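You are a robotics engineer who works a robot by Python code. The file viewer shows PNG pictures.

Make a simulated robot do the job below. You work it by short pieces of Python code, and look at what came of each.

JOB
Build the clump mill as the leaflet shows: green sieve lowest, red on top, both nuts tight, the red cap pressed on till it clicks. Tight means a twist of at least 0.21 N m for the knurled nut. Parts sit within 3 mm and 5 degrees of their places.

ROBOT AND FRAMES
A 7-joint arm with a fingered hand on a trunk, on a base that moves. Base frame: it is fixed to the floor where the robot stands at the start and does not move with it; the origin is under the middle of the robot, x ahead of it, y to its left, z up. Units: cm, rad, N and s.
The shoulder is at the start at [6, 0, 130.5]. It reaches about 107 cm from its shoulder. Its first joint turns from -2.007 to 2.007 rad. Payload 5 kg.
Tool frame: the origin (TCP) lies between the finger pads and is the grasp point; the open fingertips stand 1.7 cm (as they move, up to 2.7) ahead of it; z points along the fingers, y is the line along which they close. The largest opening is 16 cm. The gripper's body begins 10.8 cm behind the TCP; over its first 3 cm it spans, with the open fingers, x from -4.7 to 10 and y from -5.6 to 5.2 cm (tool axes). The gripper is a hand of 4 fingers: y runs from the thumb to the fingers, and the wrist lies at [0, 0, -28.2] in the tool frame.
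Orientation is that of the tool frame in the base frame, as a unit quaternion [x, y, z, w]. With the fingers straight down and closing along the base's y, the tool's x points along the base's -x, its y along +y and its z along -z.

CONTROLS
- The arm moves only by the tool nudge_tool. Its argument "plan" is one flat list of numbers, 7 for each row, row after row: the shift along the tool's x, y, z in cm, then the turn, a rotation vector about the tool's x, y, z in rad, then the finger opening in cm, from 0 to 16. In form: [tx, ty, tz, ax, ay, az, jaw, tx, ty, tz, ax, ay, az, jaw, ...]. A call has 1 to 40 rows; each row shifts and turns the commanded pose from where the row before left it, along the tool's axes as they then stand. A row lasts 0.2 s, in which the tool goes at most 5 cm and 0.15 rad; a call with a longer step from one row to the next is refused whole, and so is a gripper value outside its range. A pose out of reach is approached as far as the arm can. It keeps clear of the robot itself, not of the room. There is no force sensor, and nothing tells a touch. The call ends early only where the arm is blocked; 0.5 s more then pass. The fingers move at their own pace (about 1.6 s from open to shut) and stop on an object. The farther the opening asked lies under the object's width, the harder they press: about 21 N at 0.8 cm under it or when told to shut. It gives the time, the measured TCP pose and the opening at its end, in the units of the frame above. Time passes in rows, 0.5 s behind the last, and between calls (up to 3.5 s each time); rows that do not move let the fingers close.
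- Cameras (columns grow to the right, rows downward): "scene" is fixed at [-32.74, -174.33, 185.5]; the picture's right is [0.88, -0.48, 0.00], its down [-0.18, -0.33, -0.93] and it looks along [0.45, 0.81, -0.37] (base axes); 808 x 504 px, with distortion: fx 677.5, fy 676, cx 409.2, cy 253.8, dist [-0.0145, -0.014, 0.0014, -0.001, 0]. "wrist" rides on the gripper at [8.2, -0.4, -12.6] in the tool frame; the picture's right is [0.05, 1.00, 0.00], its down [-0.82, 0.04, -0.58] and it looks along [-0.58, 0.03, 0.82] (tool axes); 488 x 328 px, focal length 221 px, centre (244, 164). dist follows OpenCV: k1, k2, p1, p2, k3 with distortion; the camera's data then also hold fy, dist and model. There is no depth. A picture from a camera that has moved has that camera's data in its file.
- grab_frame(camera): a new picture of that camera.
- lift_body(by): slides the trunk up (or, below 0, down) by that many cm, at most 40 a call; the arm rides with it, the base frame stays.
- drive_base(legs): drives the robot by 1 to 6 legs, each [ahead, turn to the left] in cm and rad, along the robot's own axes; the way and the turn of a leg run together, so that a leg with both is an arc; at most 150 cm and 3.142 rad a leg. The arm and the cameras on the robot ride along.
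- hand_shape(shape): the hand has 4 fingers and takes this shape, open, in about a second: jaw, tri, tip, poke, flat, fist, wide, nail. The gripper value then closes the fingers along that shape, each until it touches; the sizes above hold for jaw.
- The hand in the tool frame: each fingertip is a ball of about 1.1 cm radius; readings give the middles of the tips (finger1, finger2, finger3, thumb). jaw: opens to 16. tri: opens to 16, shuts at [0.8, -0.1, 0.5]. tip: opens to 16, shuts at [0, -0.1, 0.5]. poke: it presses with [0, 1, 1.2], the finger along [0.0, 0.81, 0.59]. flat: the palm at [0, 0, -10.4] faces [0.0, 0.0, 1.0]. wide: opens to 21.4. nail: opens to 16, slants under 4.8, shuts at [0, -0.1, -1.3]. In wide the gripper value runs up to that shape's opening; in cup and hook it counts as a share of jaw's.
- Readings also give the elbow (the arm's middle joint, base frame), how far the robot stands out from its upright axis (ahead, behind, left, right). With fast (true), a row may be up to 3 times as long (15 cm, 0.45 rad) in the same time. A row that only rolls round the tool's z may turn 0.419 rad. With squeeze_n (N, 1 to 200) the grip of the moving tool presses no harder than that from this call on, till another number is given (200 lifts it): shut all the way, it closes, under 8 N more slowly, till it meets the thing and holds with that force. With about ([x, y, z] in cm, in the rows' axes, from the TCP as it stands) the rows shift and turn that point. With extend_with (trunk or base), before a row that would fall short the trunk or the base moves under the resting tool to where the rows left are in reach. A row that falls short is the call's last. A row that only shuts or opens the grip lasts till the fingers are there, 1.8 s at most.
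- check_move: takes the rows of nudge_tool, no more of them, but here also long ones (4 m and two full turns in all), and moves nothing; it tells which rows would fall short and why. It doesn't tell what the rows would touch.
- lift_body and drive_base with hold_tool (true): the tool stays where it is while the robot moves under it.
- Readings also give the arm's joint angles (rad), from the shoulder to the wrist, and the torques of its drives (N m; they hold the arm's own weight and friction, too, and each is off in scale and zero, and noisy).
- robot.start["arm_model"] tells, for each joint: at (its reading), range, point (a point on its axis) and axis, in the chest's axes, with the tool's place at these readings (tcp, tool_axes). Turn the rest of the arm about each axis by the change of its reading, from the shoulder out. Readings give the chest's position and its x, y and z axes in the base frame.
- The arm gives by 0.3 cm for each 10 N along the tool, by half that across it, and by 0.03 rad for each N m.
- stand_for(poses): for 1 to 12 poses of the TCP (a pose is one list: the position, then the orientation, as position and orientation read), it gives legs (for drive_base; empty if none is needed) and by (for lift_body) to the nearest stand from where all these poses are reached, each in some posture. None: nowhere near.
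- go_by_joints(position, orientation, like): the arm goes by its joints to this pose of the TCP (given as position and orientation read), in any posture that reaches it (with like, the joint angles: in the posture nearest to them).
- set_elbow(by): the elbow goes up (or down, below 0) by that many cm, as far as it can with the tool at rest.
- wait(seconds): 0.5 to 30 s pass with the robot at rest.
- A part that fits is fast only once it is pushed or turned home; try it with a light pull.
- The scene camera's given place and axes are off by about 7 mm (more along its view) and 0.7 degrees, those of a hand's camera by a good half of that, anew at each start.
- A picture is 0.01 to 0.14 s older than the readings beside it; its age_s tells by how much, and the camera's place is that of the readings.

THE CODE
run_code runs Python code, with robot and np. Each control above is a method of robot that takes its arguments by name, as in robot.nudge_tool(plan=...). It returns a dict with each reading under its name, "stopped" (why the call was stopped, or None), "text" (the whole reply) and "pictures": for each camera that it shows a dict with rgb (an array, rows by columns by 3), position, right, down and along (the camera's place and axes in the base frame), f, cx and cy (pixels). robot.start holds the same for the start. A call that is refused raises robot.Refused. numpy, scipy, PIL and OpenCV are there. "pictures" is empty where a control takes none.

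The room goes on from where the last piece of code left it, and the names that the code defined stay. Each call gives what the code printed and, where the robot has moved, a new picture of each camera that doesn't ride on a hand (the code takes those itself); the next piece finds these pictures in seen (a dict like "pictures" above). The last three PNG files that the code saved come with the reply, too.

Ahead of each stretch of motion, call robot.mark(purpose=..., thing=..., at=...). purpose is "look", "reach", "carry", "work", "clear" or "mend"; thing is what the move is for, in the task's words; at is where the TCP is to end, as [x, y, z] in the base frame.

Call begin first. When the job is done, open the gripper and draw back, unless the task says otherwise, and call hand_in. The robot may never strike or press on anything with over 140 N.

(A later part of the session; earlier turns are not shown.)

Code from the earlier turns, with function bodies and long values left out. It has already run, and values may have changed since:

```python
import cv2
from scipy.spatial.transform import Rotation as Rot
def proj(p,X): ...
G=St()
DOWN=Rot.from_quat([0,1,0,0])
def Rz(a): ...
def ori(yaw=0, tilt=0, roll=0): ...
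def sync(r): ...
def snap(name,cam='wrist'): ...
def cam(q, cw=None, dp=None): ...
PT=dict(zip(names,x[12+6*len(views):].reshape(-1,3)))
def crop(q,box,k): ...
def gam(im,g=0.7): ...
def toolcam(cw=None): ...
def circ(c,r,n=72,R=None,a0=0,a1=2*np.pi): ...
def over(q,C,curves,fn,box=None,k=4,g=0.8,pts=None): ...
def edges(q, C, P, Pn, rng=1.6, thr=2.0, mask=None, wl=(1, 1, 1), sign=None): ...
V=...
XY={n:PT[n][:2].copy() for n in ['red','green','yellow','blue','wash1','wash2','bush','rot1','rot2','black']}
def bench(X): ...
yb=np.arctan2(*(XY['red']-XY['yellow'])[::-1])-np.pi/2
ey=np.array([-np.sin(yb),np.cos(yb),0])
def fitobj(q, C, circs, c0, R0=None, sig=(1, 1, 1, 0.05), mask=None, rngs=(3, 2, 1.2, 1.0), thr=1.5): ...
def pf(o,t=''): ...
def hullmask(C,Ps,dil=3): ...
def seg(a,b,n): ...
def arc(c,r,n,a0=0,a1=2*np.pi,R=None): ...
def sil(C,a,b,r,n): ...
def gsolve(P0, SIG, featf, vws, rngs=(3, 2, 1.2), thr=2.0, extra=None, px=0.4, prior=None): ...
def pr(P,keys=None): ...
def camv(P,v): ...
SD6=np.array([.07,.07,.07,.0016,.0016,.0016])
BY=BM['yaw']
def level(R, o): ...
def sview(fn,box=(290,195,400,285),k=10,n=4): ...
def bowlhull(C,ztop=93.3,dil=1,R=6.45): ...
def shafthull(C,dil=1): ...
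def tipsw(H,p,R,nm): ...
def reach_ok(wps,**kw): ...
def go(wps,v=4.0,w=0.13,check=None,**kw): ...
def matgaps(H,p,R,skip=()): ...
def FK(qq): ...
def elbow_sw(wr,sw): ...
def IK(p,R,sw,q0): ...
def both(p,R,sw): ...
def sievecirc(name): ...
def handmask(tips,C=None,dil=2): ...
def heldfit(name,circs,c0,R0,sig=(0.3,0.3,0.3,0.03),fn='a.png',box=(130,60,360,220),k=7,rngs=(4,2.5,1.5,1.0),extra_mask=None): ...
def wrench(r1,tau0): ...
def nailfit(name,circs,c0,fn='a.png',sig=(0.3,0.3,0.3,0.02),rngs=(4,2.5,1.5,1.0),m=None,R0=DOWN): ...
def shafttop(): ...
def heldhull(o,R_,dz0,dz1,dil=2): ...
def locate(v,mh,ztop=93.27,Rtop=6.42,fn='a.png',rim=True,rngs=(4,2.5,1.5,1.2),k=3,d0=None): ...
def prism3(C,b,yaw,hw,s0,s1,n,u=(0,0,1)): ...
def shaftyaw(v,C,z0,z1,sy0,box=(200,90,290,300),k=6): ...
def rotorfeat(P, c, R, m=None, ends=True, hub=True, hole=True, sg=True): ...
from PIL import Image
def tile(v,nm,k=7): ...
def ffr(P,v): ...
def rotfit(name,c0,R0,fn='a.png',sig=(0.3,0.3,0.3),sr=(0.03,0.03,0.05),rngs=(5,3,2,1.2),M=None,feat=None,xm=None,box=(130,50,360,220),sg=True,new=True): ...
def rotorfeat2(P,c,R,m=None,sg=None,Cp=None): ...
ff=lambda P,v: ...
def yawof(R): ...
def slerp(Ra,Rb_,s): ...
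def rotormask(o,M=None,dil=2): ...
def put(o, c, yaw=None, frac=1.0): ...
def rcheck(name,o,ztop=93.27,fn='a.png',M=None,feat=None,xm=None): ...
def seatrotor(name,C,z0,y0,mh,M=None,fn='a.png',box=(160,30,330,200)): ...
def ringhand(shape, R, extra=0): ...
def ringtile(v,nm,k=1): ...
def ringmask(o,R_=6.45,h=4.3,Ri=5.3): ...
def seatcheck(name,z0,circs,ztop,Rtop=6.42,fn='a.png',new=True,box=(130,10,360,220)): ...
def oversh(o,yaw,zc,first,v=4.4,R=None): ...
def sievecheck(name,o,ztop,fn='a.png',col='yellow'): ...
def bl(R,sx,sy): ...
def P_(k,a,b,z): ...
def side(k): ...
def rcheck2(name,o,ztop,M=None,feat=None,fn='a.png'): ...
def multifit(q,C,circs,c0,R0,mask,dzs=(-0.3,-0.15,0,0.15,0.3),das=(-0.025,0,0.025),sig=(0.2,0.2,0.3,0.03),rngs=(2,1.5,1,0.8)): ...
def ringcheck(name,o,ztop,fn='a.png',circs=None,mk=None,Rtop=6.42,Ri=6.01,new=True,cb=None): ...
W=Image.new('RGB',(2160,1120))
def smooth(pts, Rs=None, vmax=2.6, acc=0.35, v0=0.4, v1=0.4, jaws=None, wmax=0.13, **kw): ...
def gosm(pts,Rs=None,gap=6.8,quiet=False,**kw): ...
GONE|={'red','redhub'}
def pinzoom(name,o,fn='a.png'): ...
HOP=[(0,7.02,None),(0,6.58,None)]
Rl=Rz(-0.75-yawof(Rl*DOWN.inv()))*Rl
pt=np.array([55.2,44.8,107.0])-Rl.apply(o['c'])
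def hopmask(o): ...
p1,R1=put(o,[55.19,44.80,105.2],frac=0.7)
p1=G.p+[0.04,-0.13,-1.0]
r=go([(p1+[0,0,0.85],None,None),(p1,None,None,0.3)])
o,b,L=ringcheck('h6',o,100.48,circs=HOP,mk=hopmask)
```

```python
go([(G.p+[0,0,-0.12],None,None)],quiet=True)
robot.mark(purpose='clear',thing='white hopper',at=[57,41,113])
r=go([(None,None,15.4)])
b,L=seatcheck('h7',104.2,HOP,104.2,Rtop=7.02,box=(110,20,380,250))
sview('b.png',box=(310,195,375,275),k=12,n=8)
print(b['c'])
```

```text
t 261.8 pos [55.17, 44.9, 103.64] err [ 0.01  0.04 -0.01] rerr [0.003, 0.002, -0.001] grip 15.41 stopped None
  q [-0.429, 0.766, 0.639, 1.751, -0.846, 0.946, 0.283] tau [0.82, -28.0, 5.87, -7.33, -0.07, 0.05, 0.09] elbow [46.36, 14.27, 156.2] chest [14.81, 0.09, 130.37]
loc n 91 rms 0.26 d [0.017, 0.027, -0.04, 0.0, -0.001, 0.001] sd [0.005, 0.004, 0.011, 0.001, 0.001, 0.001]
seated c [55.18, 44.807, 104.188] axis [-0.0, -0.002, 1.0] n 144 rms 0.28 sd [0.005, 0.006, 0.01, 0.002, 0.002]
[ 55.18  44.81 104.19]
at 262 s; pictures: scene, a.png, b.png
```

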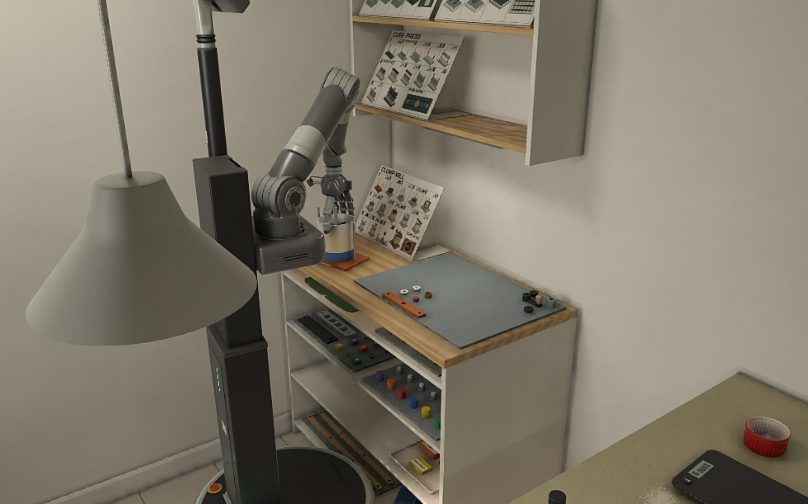

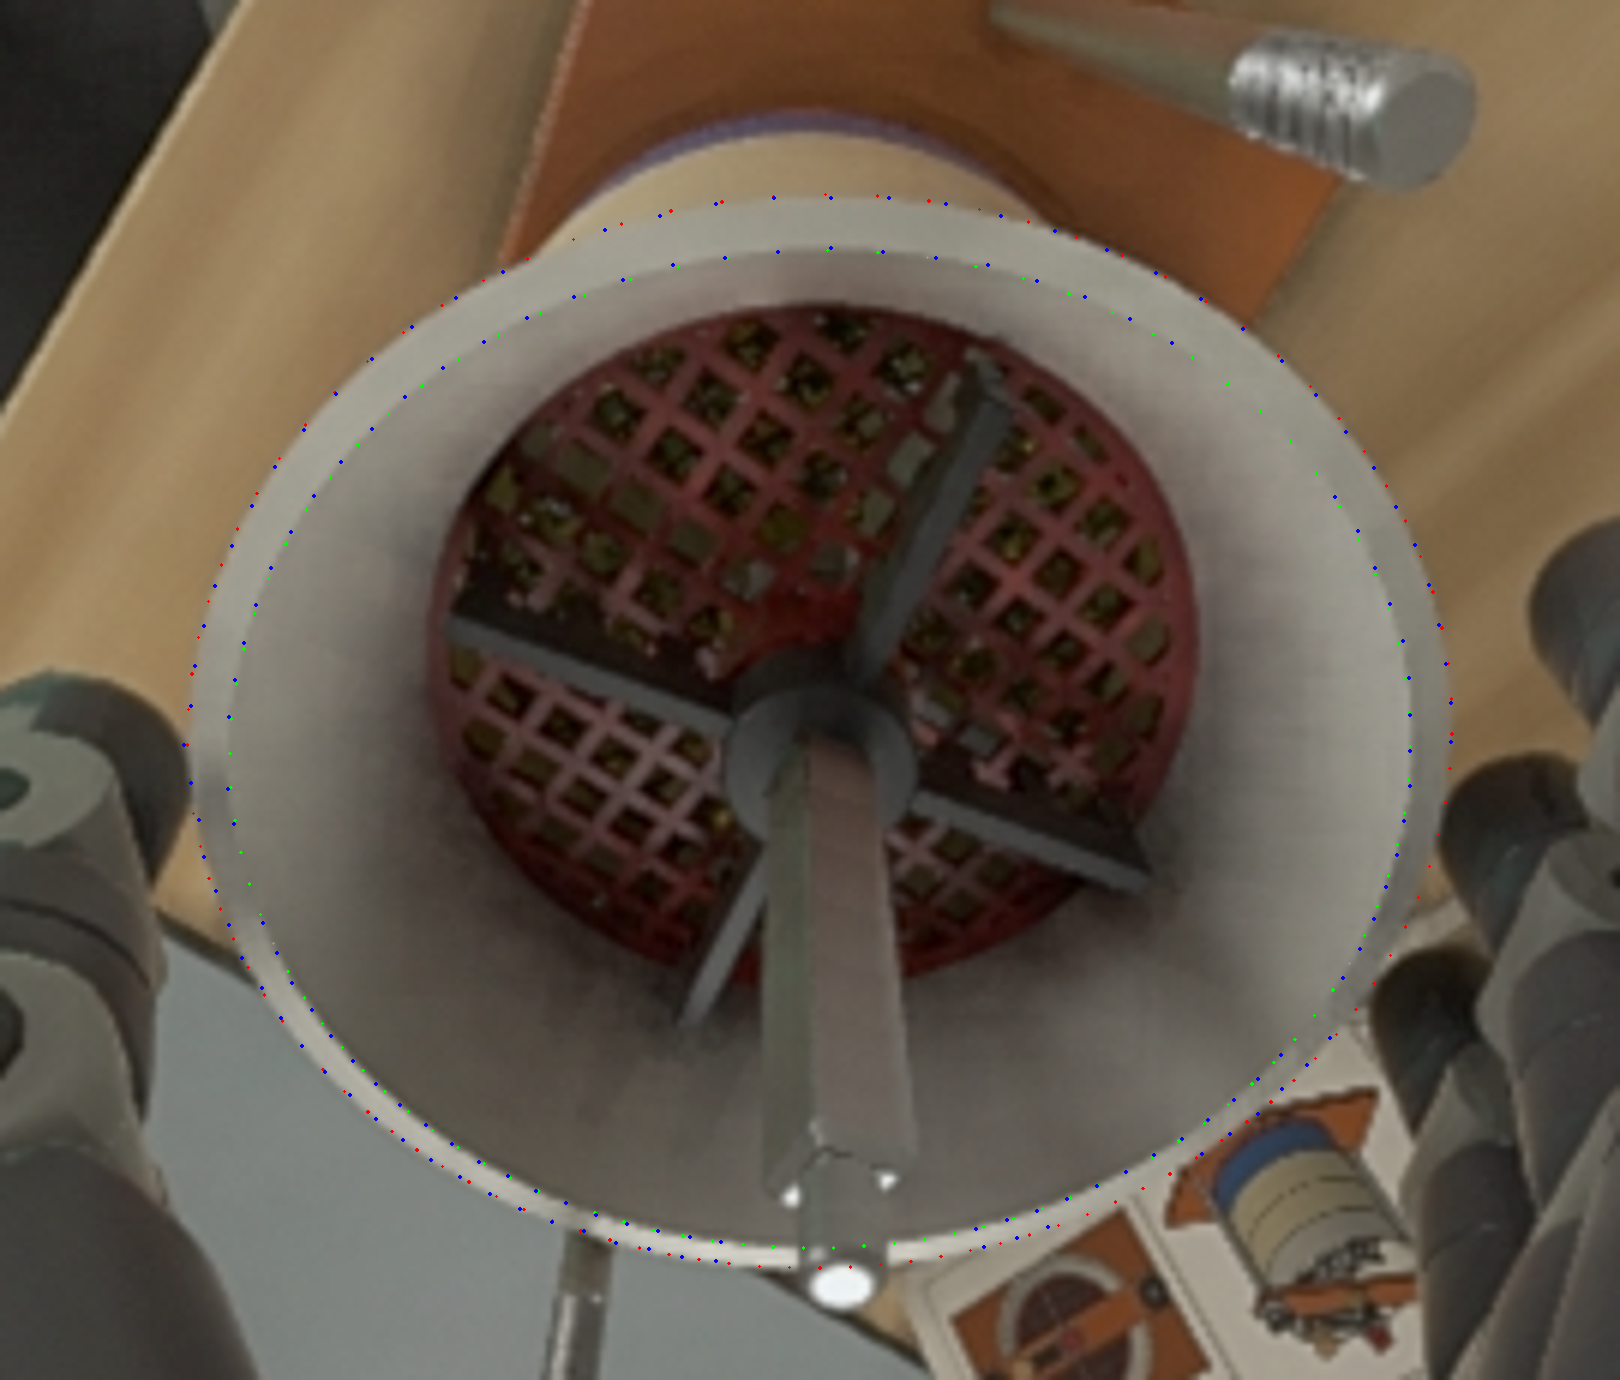

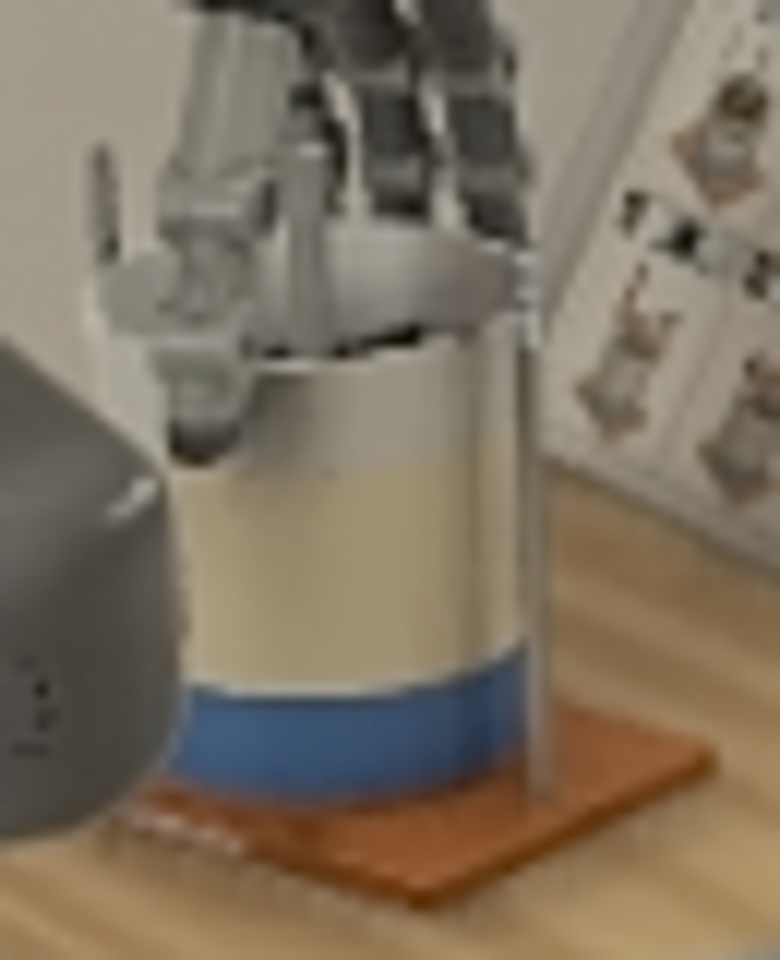

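```python
cb=np.array([57.86,-3.0,89.7]);out=[]
for v,q in G.pics.items():
    if 'dist' in q or 'tcp' not in q: continue
    C=cam(q);P=cb+np.array([[0,0,0],9*ey,-9*ey]);d=(P-C['position'])@C['along']
    if d.min()>3:
        uv=proj(C,P);m=handmask(q['tips'],dil=0);ok=[0<u<487 and 0<w<327 and not m[int(w),int(u)] for u,w in uv]
        if sum(ok)>=2: out.append((round(float(np.linalg.norm(cb-C['position'])),1),v,ok))
print(sorted(out)[:22])
print(V if 'V' in globals() else None)
def tile2(v,P,hcm,sz=700,g=0.8):
    q=G.pics[v];C=cam(q);P=np.array(P,float);uv=proj(C,P[None])[0];d=(P-C['position'])@C['along'];h=int(hcm/d*220)
    return gam(crop(q,(int(uv[0]-h),int(uv[1]-h),int(uv[0]+h),int(uv[1]+h)),1).resize((sz,sz),Image.BICUBIC),g)
W=Image.new('RGB',(1400,1400))
for i,v in enumerate([x[1] for x in sorted(out)[:2]]+['B','r1d']): W.paste(tile2(v,cb+[3,0,0],13),(700*(i%2),700*(i//2)))
W.save('a.png')
sview('b.png',box=(370,275,450,330),k=16,n=10)
```

```text
Traceback (most recent call last):
  File "code140", line 6, in <module>
    uv=proj(C,P);m=handmask(q['tips'],dil=0);ok=[0<u<487 and 0<w<327 and not m[int(w),int(u)] for u,w in uv]
                            ~^^^^^^^^
KeyError: 'tips'
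at 262 s; pictures: none, as the robot has not moved
```

```python
out=[]
for v,q in G.pics.items():
    if 'dist' in q or 'tcp' not in q or 'tips' not in q: continue
    C=cam(q);P=cb+np.array([[0,0,0],9*ey,-9*ey]);d=(P-C['position'])@C['along']
    if d.min()>3:
        uv=proj(C,P);m=handmask(q['tips'],dil=0);ok=[bool(0<u<487 and 0<w<327 and not m[int(w),int(u)]) for u,w in uv]
        if sum(ok)>=2: out.append((round(float(np.linalg.norm(cb-C['position'])),1),v,sum(ok)))
print(sorted(out)[:25])
print(V if 'V' in globals() else None)
def tile2(v,P,hcm,sz=700,g=0.8):
    q=G.pics[v];C=cam(q);P=np.array(P,float);uv=proj(C,P[None])[0];d=(P-C['position'])@C['along'];h=int(hcm/d*220)
    return gam(crop(q,(int(uv[0]-h),int(uv[1]-h),int(uv[0]+h),int(uv[1]+h)),1).resize((sz,sz),Image.BICUBIC),g)
W=Image.new('RGB',(1400,1400))
for i,v in enumerate([x[1] for x in sorted(out)[:2]]+['B','A']): W.paste(tile2(v,cb+[3,0,0],13),(700*(i%2),700*(i//2)))
W.save('a.png')
sview('b.png',box=(370,275,450,330),k=16,n=10)
```

```text
[(47.8, 'A', 3), (58.2, 'r2h', 3), (58.2, 'r2i', 3), (58.3, 'd14', 3), (58.3, 'd15', 3), (58.3, 'y8', 3), (58.3, 'y9', 3), (58.4, 'r1h', 3), (58.4, 'r1i', 3), (58.8, 'd13', 3), (62.1, 'd12', 3), (62.3, 'k7', 3), (62.3, 'y7', 3), (62.5, 'r2g', 3), (62.6, 'r1g', 3), (62.6, 'y6', 3), (62.9, 'd11', 3), (63.0, 'k6', 3), (63.0, 'r2f', 3), (63.5, 'r1f', 3), (63.6, 'd10', 3), (63.6, 'y5', 3), (63.7, 'r2e', 3), (63.8, 'd5', 3), (63.9, 'k5', 3)]
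{'sv_z': np.float64(89.16129972018729), 'sv_R': np.float64(5.858220601620732), 'hub_z': np.float64(90.21958443165487), 'hub_R': np.float64(1.4086667461595865), 'hub_r': np.float64(0.7362760370790464), 'bowl_z': np.float64(92.8117801496178), 'R': np.float64(6.41872402305385), 'Ri': np.float64(5.951499758268862), 'ring_z': np.float64(93.02455696912988), 'bh_z': np.float64(91.44087264993263), 'bh_R': np.float64(1.1977626721935393), 'hop_z': np.float64(93.14582215473335), 'hop_R': np.float64(7.020851553871861), 'hop_Ri': np.float64(6.576080771413185), 'wa_z': np.float64(89.9393896391188), 'wa_R': np.float64(1.3670293308187231), 'wa_r': np.float64(0.4260887761242325), 'bu_z': np.float64(90.31606617888319), 'bu_R': np.float64(1.201900595704333), 'bu_r': np.float64(0.7181275529291605), 'seat_z': np.float64(89.9962156899226), 'seat_R': np.float64(6.391741532356851), 'seat_r': np.float64(6.004870495858985), 'ro_z': np.float64(90.87026061902432), 'ro_R': np.float64(1.301237900038938)}
at 262 s; pictures: a.png, b.png
```

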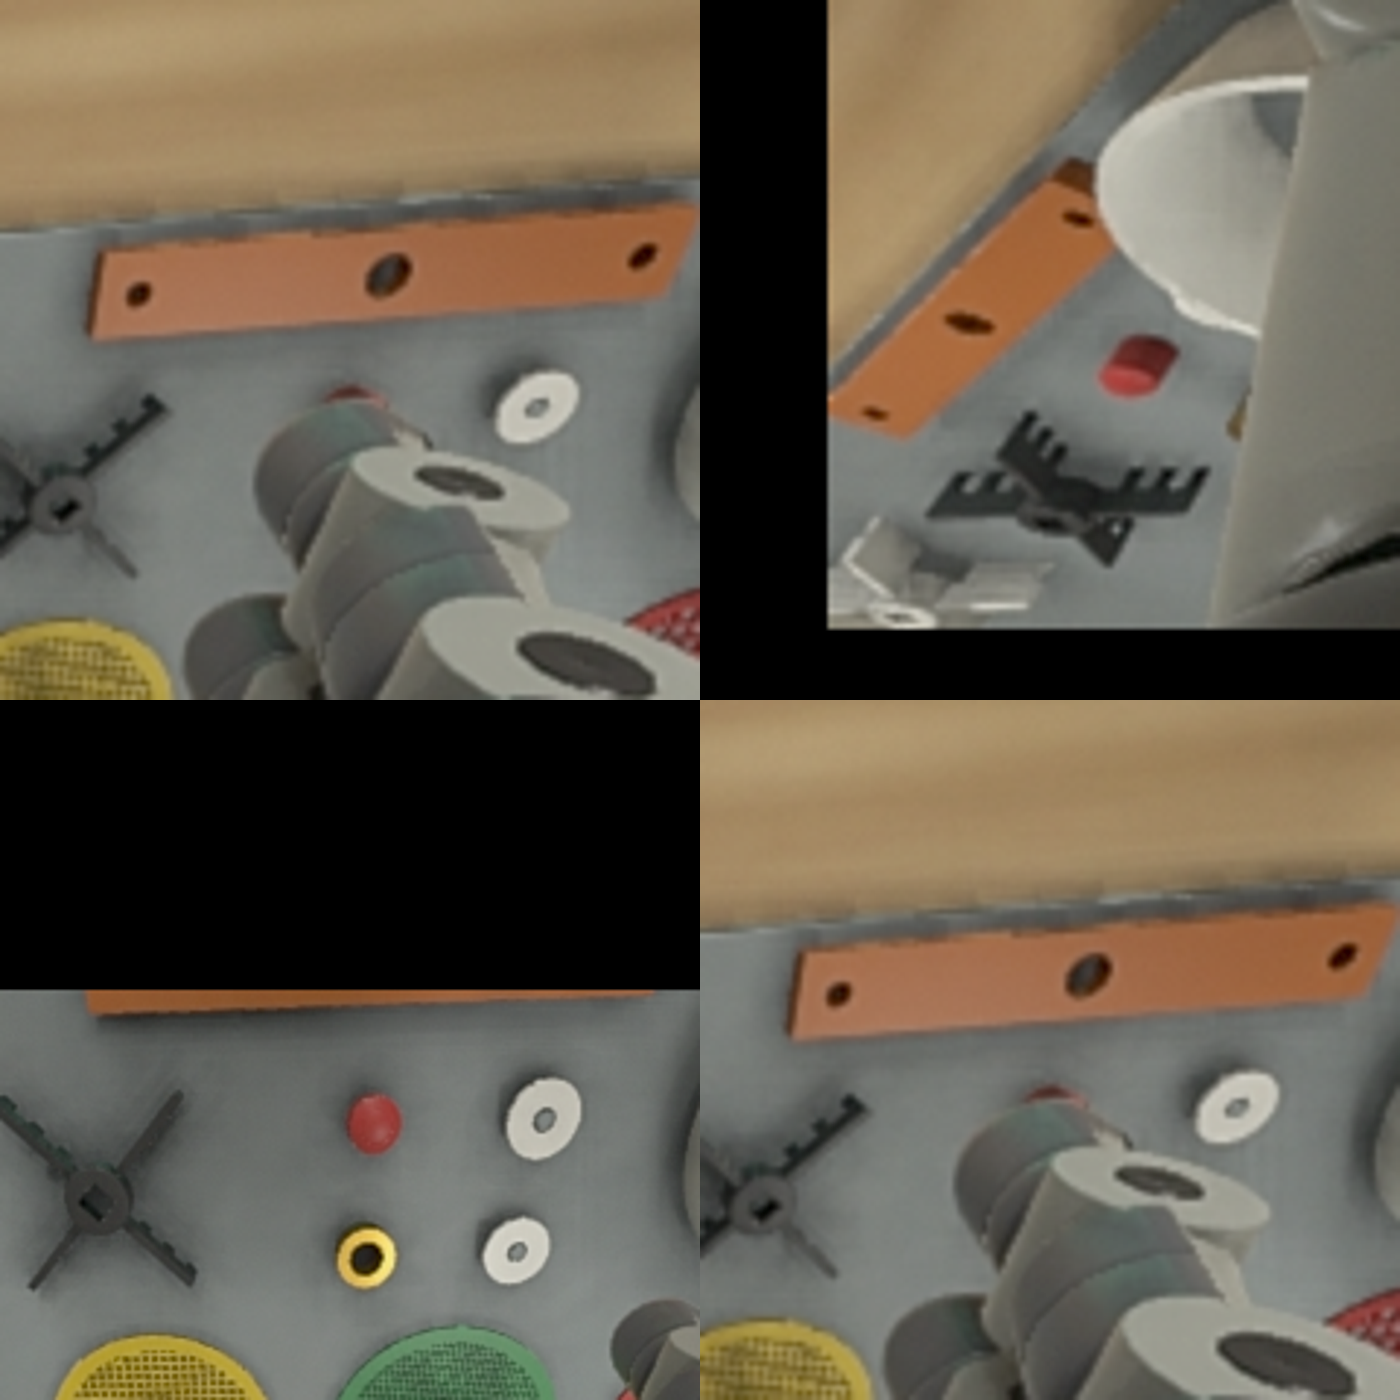

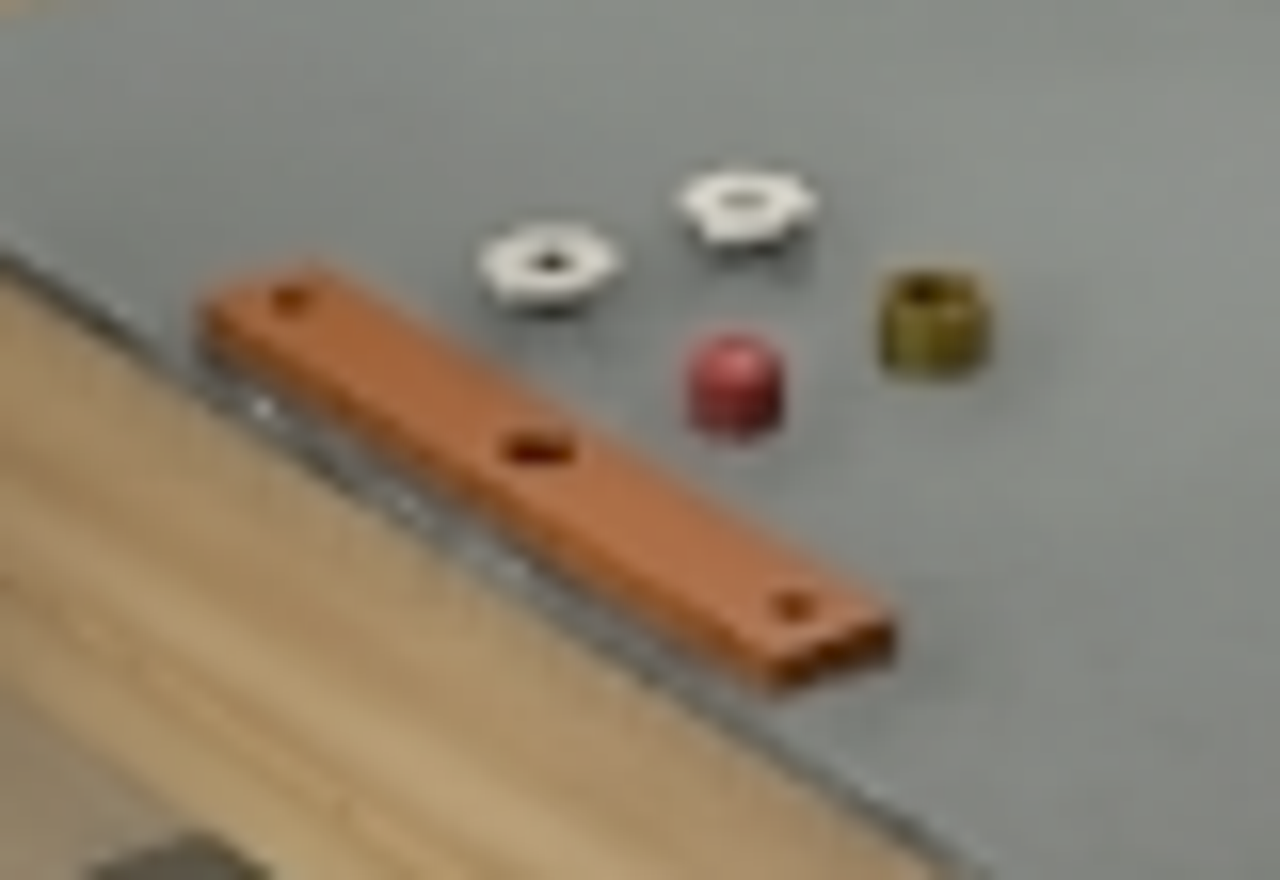

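```python
def barfeat(P,c,R,Cp,m=None,holes=True,n=1):
    # c: top centre, R: frame with x across, y along, z up
    T=lambda a,b,z:c+R.apply([a,b,z]);cl=R.inv().apply(Cp-c);F=[];w,l,h=P['w'],P['l'],P['h']
    for s_ in(1,-1):
        F.append((*seg(T(s_*w,-l+.3,0),T(s_*w,l-.3,0),40*n),None,m));F.append((*seg(T(-w+.3,s_*l,0),T(w-.3,s_*l,0),7*n),None,m))
        if s_*cl[0]>w+1: F.append((*seg(T(s_*w,-l+.3,-h),T(s_*w,l-.3,-h),30*n),None,m))
        if s_*cl[1]>l+1: F.append((*seg(T(-w+.3,s_*l,-h),T(w-.3,s_*l,-h),7*n),None,m))
        if holes: F.append((*arc(T(0,s_*P['s'],0),P['r'],12*n,R=R),None,m))
    if holes: F.append((*arc(c,P['rc'],18*n,R=R),None,m))
    return F
vs=['A','y8','d13','k1','k4','r2g'];MM={v:handmask(G.pics[v]['tips'],dil=3)|hullmask(cam(G.pics[v]),[np.concatenate([circ([*XY['hop'],z],7.1) for z in(89,93.2)])],1) for v in vs}
P0=dict(c=np.array([57.88,-2.97]),z=89.72,y=yb,w=1.62,l=10.0,h=1.0,s=8.58,r=0.47,rc=0.8);S=dict(c=0.2,z=0.15,y=0.01,w=0.2,l=0.3,h=0.2,s=0.03,r=0.1,rc=0.1)
for v in vs: P0['d'+v]=np.zeros(6);S['d'+v]=SD6
def ff(P,v):
    C=camv(P,v);return C,barfeat(P,np.array([*P['c'],P['z']]),Rz(P['y']),C['position'],MM[v])
PB=gsolve(P0,S,ff,vs,rngs=(3,2,1.2,1),thr=1.5);print({k:np.round(PB[k],3) for k in['c','z','y','w','l','h','s','r','rc']},PB['_rms'],PB['_n']);print({k:np.round(PB['_sd'][k],3) for k in['c','z','y','w','l','h','s','r','rc']})
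W=Image.new('RGB',(1500,1000))
for i,v in enumerate(vs):
    C,F=ff(PB,v);uv=proj(C,np.array([[57.9,-3 if v[0]!='k' else -9,89.7]]))[0];W.paste(over(G.pics[v],C,[f[0] for f in F],None,(uv[0]-62,uv[1]-62,uv[0]+63,uv[1]+63),4,pts=PB['_pts'][v]),(500*(i%3),500*(i//3)))
W.save('a.png')
print(bench(np.array([*PB['c'],89.7])),bench(PT['cap']),bench(np.array([*XY['bush'],90])),bench(np.array([*XY['wash1'],90])),bench(np.array([*XY['wash2'],90])))
C=camv(PB,'k4');gam(crop(G.pics['k4'],(0,0,244,200),6),0.8).save('b.png')
```

```text
{'c': array([58.01, -3.02]), 'z': np.float64(89.751), 'y': np.float64(0.13), 'w': np.float64(1.497), 'l': np.float64(10.007), 'h': np.float64(0.884), 's': np.float64(8.613), 'r': np.float64(0.431), 'rc': np.float64(0.69)} 0.19775605643866823 727
{'c': array([0.03, 0.04]), 'z': np.float64(0.048), 'y': np.float64(0.001), 'w': np.float64(0.004), 'l': np.float64(0.015), 'h': np.float64(0.021), 's': np.float64(0.014), 'r': np.float64(0.006), 'rc': np.float64(0.011)}
[ 57.18 -10.2   89.7 ] [62.31 -9.62 89.96] [67.39 -9.58 90.  ] [62.33 -3.13 90.  ] [67.33 -3.1  90.  ]
at 262 s; pictures: a.png, b.png
```

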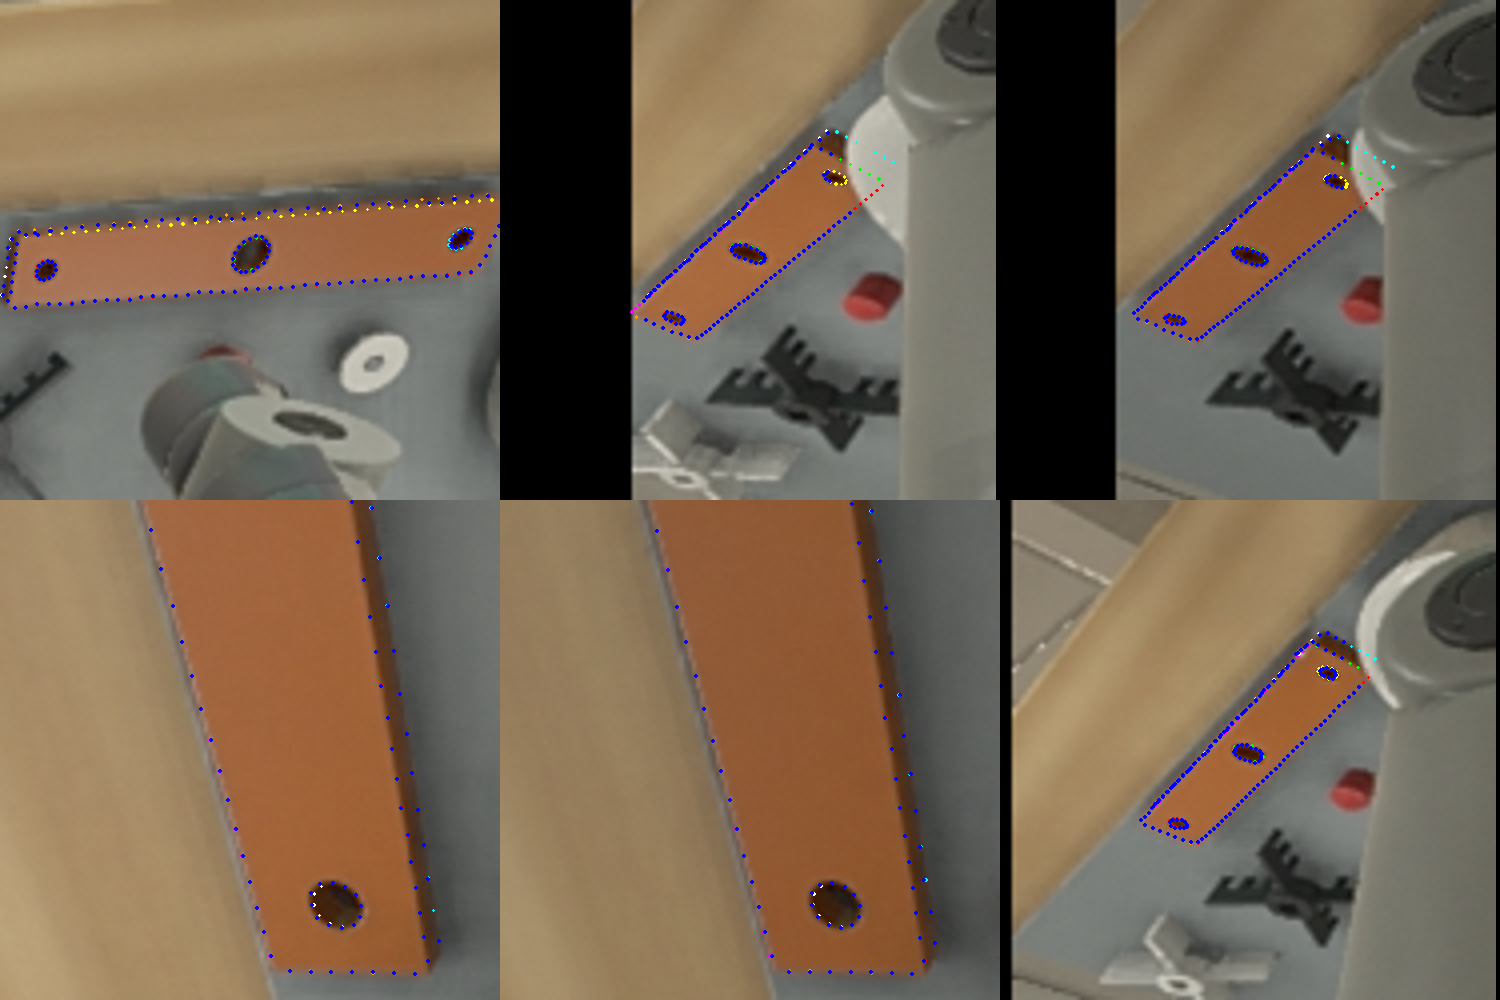

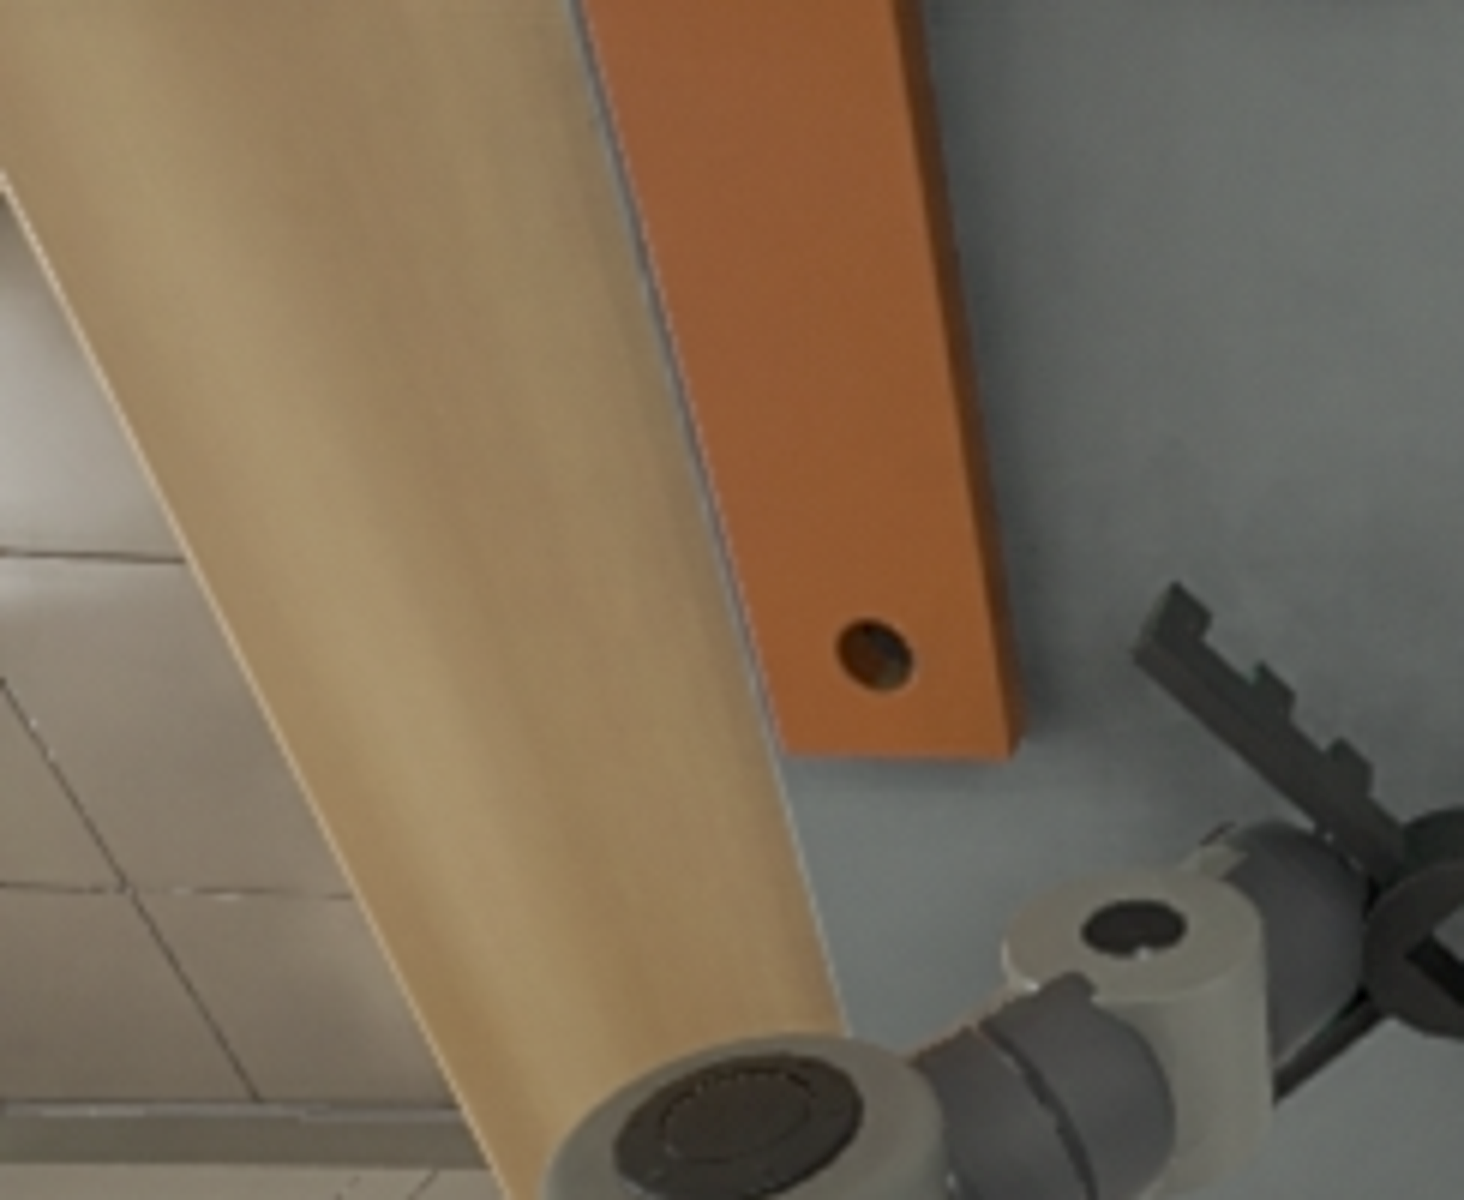

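```python
BAR={k:float(PB[k]) for k in['w','l','h','s','r','rc']};BAR['s']=8.59;BAR['h']=0.92;BAR['rc']=0.73;BAR['r']=0.44
ybar=0.128;cbar=np.array([58.0,-3.0,89.68]);Rb_=Rz(ybar)
Rg=ori(ybar+np.pi/2);pg=cbar+Rb_.apply([-0.1,-1.9,0]);pg[2]=88.7
pre=pg+[0,0,2.0]
wps=[([55.2,44.88,109.5],None,None),([55.6,44.2,112.5],None,None),([56.8,41,113.2],ori(-0.7),None),([60,22,112.5],ori(0.3),None),([60,5,103],ori(1.3),None),(pre+[0.2,1,5],Rg,None),(pg,Rg,None)]
print(reach_ok(wps))
wps2=wps+[(pg+[0,0,8],Rg,None),([57,20,112],ori(1.85),None),([55.2,44.8,112],ori(BY+np.pi/2),None),([55.2,44.8,104],None,None)]
print(reach_ok(wps2))
print(robot.start['arm_model'])
```

```text
(True, 'every row is in reach\nfingertips at the last pose, as now bent (base frame): [[49.6, -8.9, 88.2], [49.4, -5.9, 88.3], [48.9, -3.0, 88.3], [66.8, -3.8, 88.4]]')
(True, 'every row is in reach\nfingertips at the last pose, as now bent (base frame): [[48.6, 38.4, 103.4], [47.4, 41.1, 103.5], [46.1, 43.8, 103.5], [63.4, 48.6, 103.7]]')
{'at': [0.44017, 0.29269, -0.244, 1.9916, -0.17942, 1.01386, -2.57488], 'range': [[-1.95477, 1.95477], [-0.31416, 2.70526], [-2.56563, 2.56563], [0.03491, 2.56563], [-2.86234, 2.86234], [-2.86234, 2.86234], [-3.00197, 3.00197]], 'point': [[6.0, 0.0, -9.99], [5.99, 0.0, 0.01], [9.02, -1.42, 11.12], [19.01, -7.18, 35.94], [28.27, -15.04, 30.82], [43.42, -28.69, 13.53], [43.42, -28.69, 6.53]], 'axis': [[0.0, 0.0, -1.0], [0.426, 0.9047, 0.0], [0.2609, -0.1229, 0.9575], [0.6227, 0.7793, -0.0697], [0.5668, -0.5107, -0.6465], [0.7307, 0.4647, -0.5001], [0.0001, 0.0, -1.0]], 'slides': [False, False, False, False, False, False, False], 'tcp': [43.42, -28.69, -14.64], 'tool_axes': [[-1.0, 0.0002, -0.0001], [0.0002, 1.0, 0.0], [0.0001, 0.0, -1.0]]}
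at 262 s; pictures: scene
```

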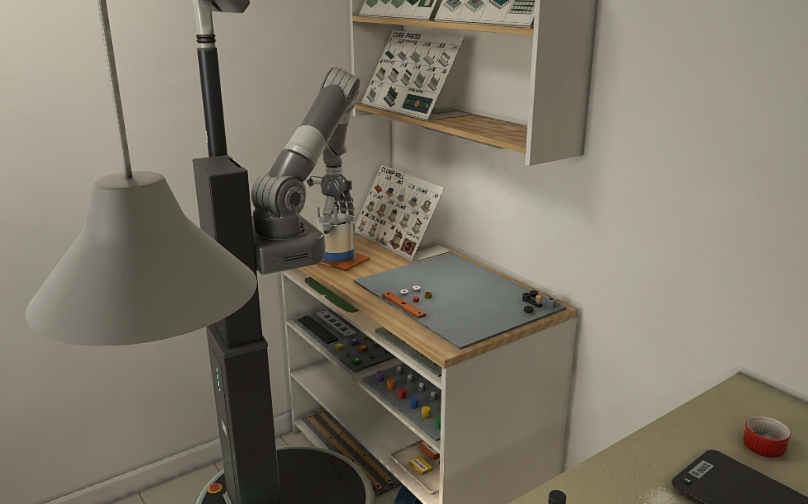

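```python
gosm([[55.2,44.88,109.5],[55.6,44.2,112.6],[56.8,41,113.3]],[None,None,ori(-0.65)],vmax=3.2,acc=1.0,v0=1.0,v1=1.5,quiet=True)
robot.mark(purpose='reach',thing='orange bar',at=pg.round(1).tolist())
r=robot.hand_shape(shape='nail');G.last=r;G.jaw=16
pre=pg+[0,0,2.2]
r=gosm([[60,22,112.5],[60,4,104],pre+[0.3,1.2,6],pre+[0,0,2.5],pre],[ori(0.25),ori(1.2),Rg,Rg,Rg],jaws=[10,5,4.2,4.2,4.2],vmax=4.2,acc=0.9,v0=1.5,v1=0.8,wmax=0.14);print(r['fingertips'])
def barfit(name,c0,R0,fn='a.png',sig=(0.3,0.3,0.3),sr=(0.01,0.01,0.02),rngs=(4,2.5,1.5,1),xm=None,new=True,free=None,box=(150,0,350,300),k=5):
    q=snap(name) if new else G.pics[name];T=toolcam();m=handmask(q['tips'],dil=4)
    if xm is not None: m=m|xm
    def ff(P,v): return T,barfeat(P,P['c'],R0*Rot.from_rotvec(P['rv']),T['position'],m,n=2)
    P=gsolve(dict(BAR,c=c0,rv=np.zeros(3)),dict(c=np.array(sig),rv=np.array(sr),**(free or {})),ff,[name],rngs=rngs)
    R=R0*Rot.from_rotvec(P['rv']);o=dict(c=P['c'],R=R,axis=R.apply([0,0,1]),P=P)
    print('n',P['_n'],'rms',round(P['_rms'],2),'c',P['c'].round(3).tolist(),'axis',o['axis'].round(3).tolist(),'along',R.apply([0,1,0]).round(4).tolist(),'sd',P['_sd']['c'].round(3).tolist(),P['_sd']['rv'].round(3).tolist(),{k_:round(P[k_],3) for k_ in (free or {})})
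    if fn: over(q,T,[f[0] for f in ff(P,0)[1]],fn,box,k,pts=P['_pts'][name])
    return o
o=barfit('b1',G.R.inv().apply(cbar-np.array(r['position'])),G.R.inv()*Rb_,free=dict(r=0.03,rc=0.05,s=0.03),box=(110,0,380,300))
print(np.array(r['position'])+G.R.apply(o['c']))
```

```text
6 rows, shelf 16.5
21 rows, shelf 15.5
t 269.0 pos [58.14, -4.76, 91.15] err [-0.    0.14  0.25] rerr [-0.0, -0.0, -0.006] grip 4.15 stopped None
  q [0.782, 0.859, 0.684, 2.302, -1.531, 0.59, -2.351] tau [0.23, -21.9, 5.54, -1.72, -0.11, 0.14, 0.15] elbow [44.94, -20.14, 153.48] chest [14.95, -0.04, 130.3]
[[2.95, 12.52, -1.49], [0.06, 3.23, -1.2], [-2.94, 12.39, -1.46], [0.04, -3.37, -1.35]]
n 269 rms 0.18 c [-1.597, -0.092, 1.299] axis [-0.004, -0.0, -1.0] along [-1.0, 0.0088, 0.0043] sd [0.005, 0.003, 0.012] [0.001, 0.008, 0.0] {'r': 0.457, 'rc': 0.757, 's': 8.605}
[58.03 -3.16 89.85]
at 269 s; pictures: scene, a.png
```

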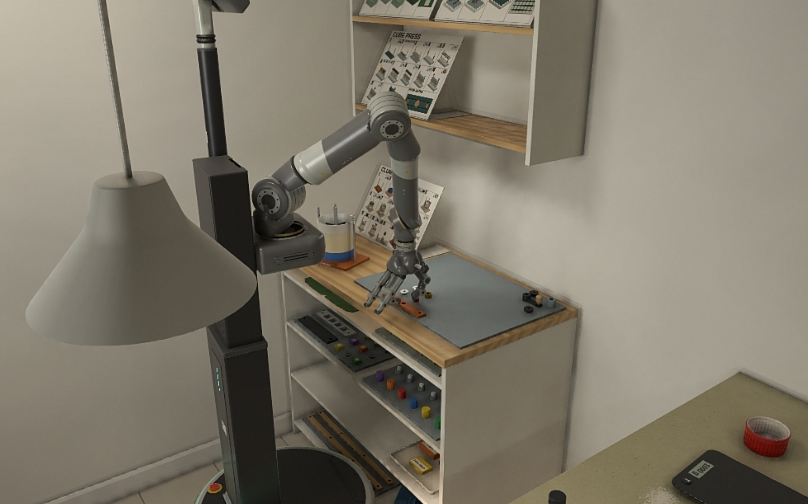

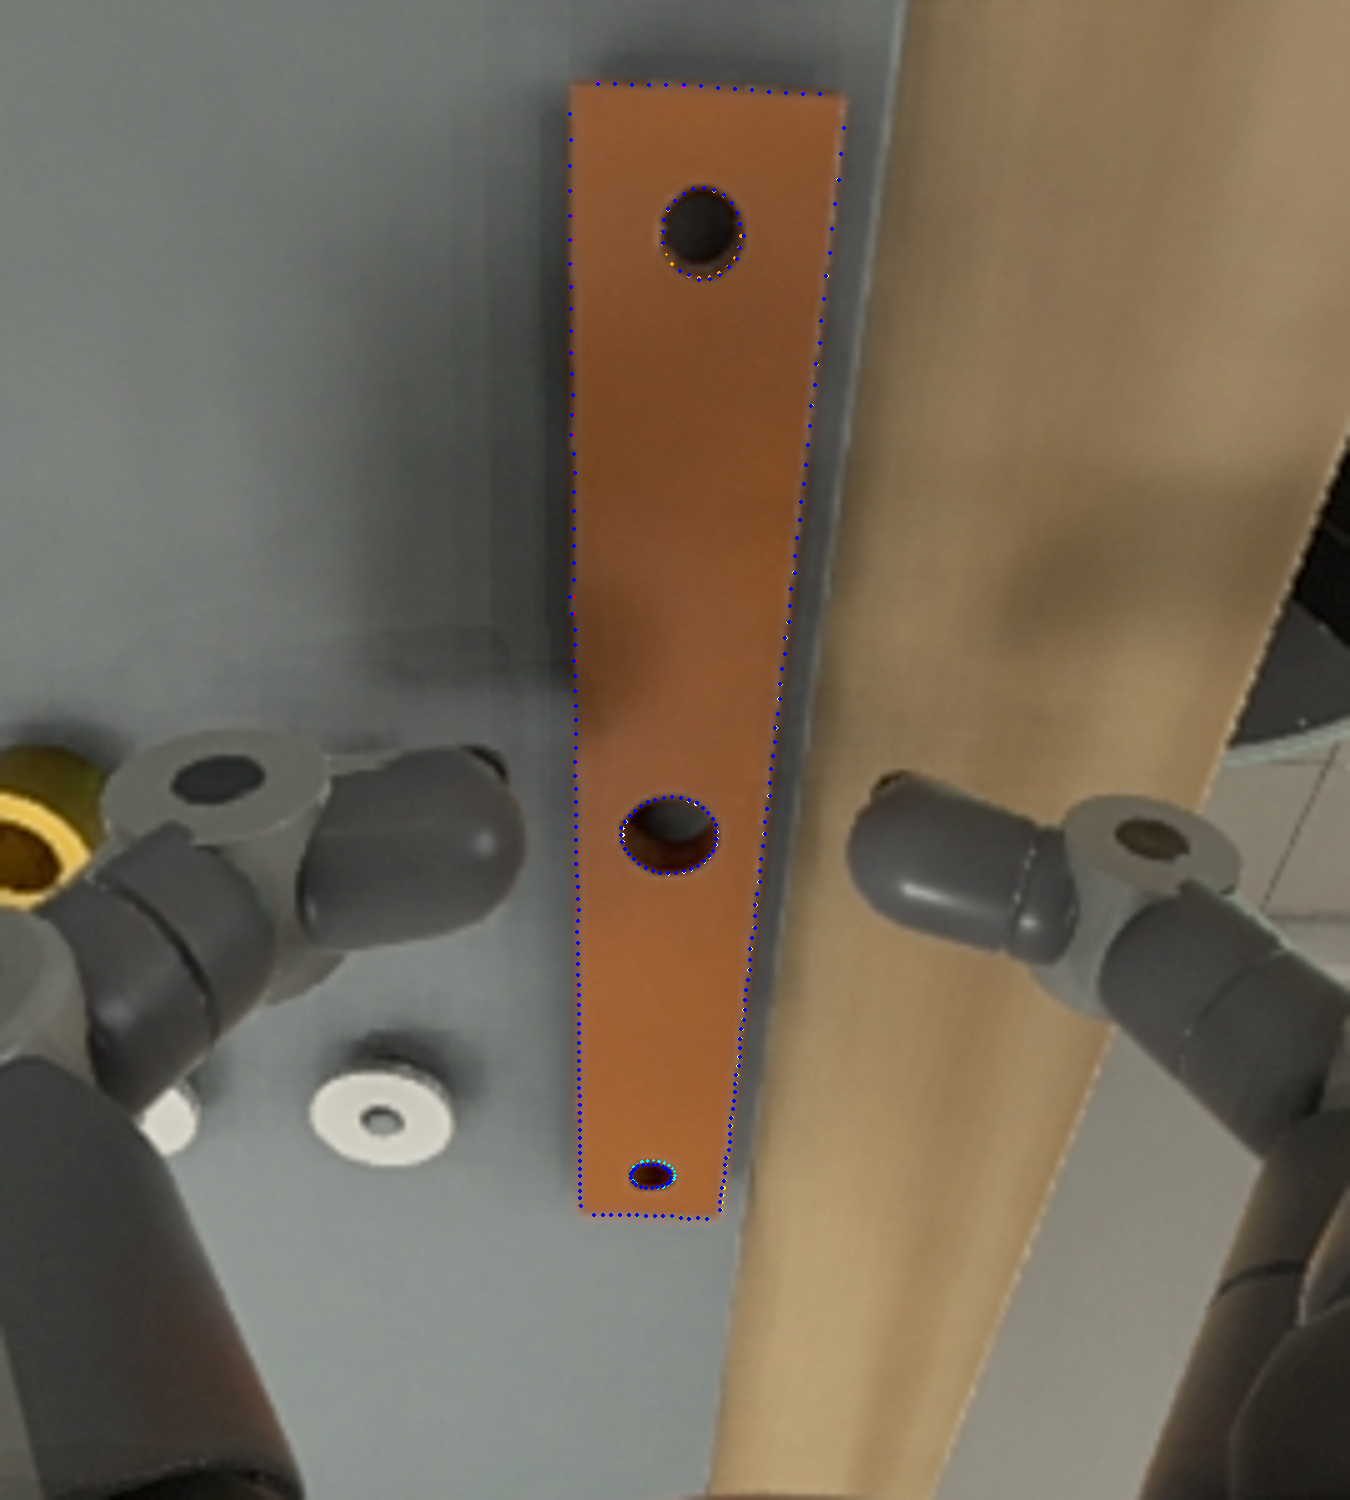

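```python
sync(G.last);q=G.pics['b1'];T=toolcam();m=handmask(q['tips'],dil=4)
BAR.update(r=0.455,rc=0.755,s=8.6)
w1=fitobj(q,T,[(0,1.367,None),(0,0.426,None)],G.R.inv().apply(np.array([*XY['wash1'],90.05])-G.p),o['R'],mask=m,sig=(0.4,0.4,0.05,0.005));pf(w1,'washer')
capt=w1['c']+o['R'].apply([-0.02,-6.49,0]);print('cap in tool',capt,'rel bar',o['R'].inv().apply(capt-o['c']),'washer rel bar',o['R'].inv().apply(w1['c']-o['c']))
for h in(0.8,0.9,1.0,1.1):
    A=o['c']+o['R'].apply(circ([0,0,-h],0.755,9,a0=1.0,a1=2.3));An=o['c']+o['R'].apply(circ([0,0,-h],0.755,9,a0=1.01,a1=2.31))
    e_,n_,ok=edges(q,T,A,An,rng=2,mask=None,sign=None,thr=1.5);print(h,ok.sum(),np.mean((e_-proj(T,A))[ok],0))
# cap size from view B and h3
for v,c0 in[('h3',None),('B',None)]:
    C=cam(G.pics[v]);ff=lambda P,v_:(C,[(*arc([*P['c'],P['z']],P['R'],24),None,None)]+[(a,b,None,None) for a,b in sil(C,[*P['c'],88.85],[*P['c'],P['z']-0.2],P['R'],5)]*(v=='h3'))
    P=gsolve(dict(c=PT['cap'][:2],z=90.1,R=0.95),dict(c=0.3,z=0.2,R=0.1),ff,[v],rngs=(4,2.5,1.5));pr(P)
W=Image.new('RGB',(1400,700));W.paste(tile2('h3',PT['cap'],2.5),(0,0));W.paste(tile2('B',PT['cap'],2.5),(700,0));W.save('a.png')
```

```text
washer c [-8.575, -5.336, 1.133] axis [-0.005, 0.0, -1.0] n 47 rms 0.14 sd [0.066, 0.021, 0.054, 0.005, 0.005]
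cap in tool [-2.09 -5.37  1.1 ] rel bar [5.29 0.44 0.2 ] washer rel bar [5.31 6.93 0.2 ]
0.8 9 [-0.06 -0.52]
0.9 9 [-0.07  0.12]
1.0 9 [-0.09  0.75]
1.1 8 [-0.08  1.28]
n 34 rms 0.17 {'c': [63.19, -1.692], 'z': 90.073, 'R': 0.963}
n 24 rms 0.33 {'c': [63.089, -1.718], 'z': 90.117, 'R': 1.001}
at 269 s; pictures: a.png
```

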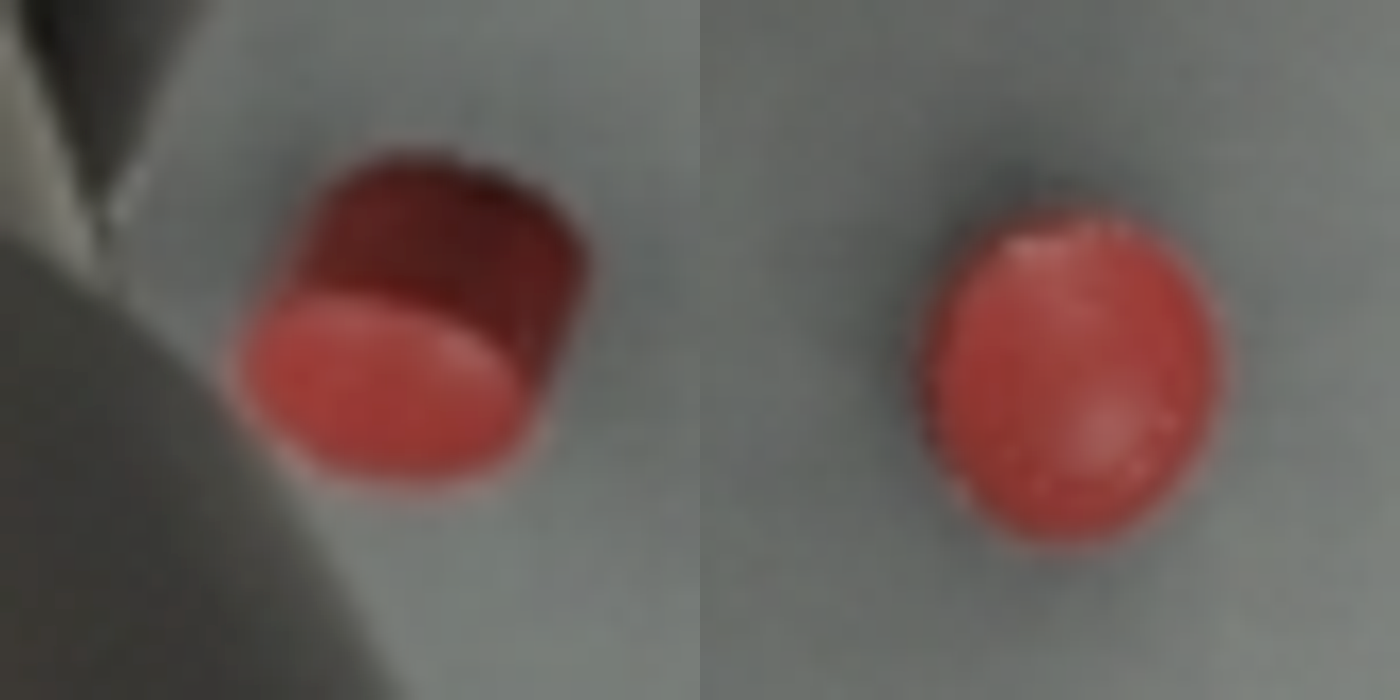

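```python
BAR['h']=0.89;tau0=G.last['joint torques']
R1=Rz(yawof(G.R*o['R'])-ybar)*Rz(ybar-yawof(G.R*o['R']))*G.R
ang=np.arctan2(o['R'].apply([0,1,0])[1],-o['R'].apply([0,1,0])[0]);R1=G.R*Rot.from_rotvec([0,0,-ang*0.8])
c=G.p+G.R.apply(o['c']);p1=c-R1.apply([-1.8,0.02,-0.98])
r=go([(p1+[0,0,1.4],R1,4.0),(p1+[0,0,0.5],R1,3.7,0.6),(p1,R1,3.7,0.3)]);print(r['fingertips'])
o=barfit('b2',[-1.8,0,-0.9],R1.inv()*(Rot.from_quat(G.pics['b1']['quat'])*o['R']),box=(110,0,380,300))
```

```text
t 270.5 pos [58.07, -5.15, 88.84] err [-0.22 -0.2  -0.03] rerr [-0.001, -0.004, 0.006] grip 3.67 stopped None
  q [0.749, 0.909, 0.628, 2.278, -1.607, 0.562, -2.292] tau [0.26, -22.11, 5.79, -2.5, 0.0, 0.28, 0.13] elbow [46.47, -20.27, 151.77] chest [14.95, -0.02, 130.3]
[[3.05, 12.33, -1.28], [-0.02, 2.92, -1.08], [-3.01, 12.2, -1.31], [-0.03, -3.07, -1.29]]
n 272 rms 0.19 c [-1.971, -0.109, -1.038] axis [-0.003, 0.002, -1.0] along [-1.0, -0.0012, 0.0025] sd [0.004, 0.003, 0.009] [0.001, 0.007, 0.0] {}
at 270 s; pictures: scene, a.png
```

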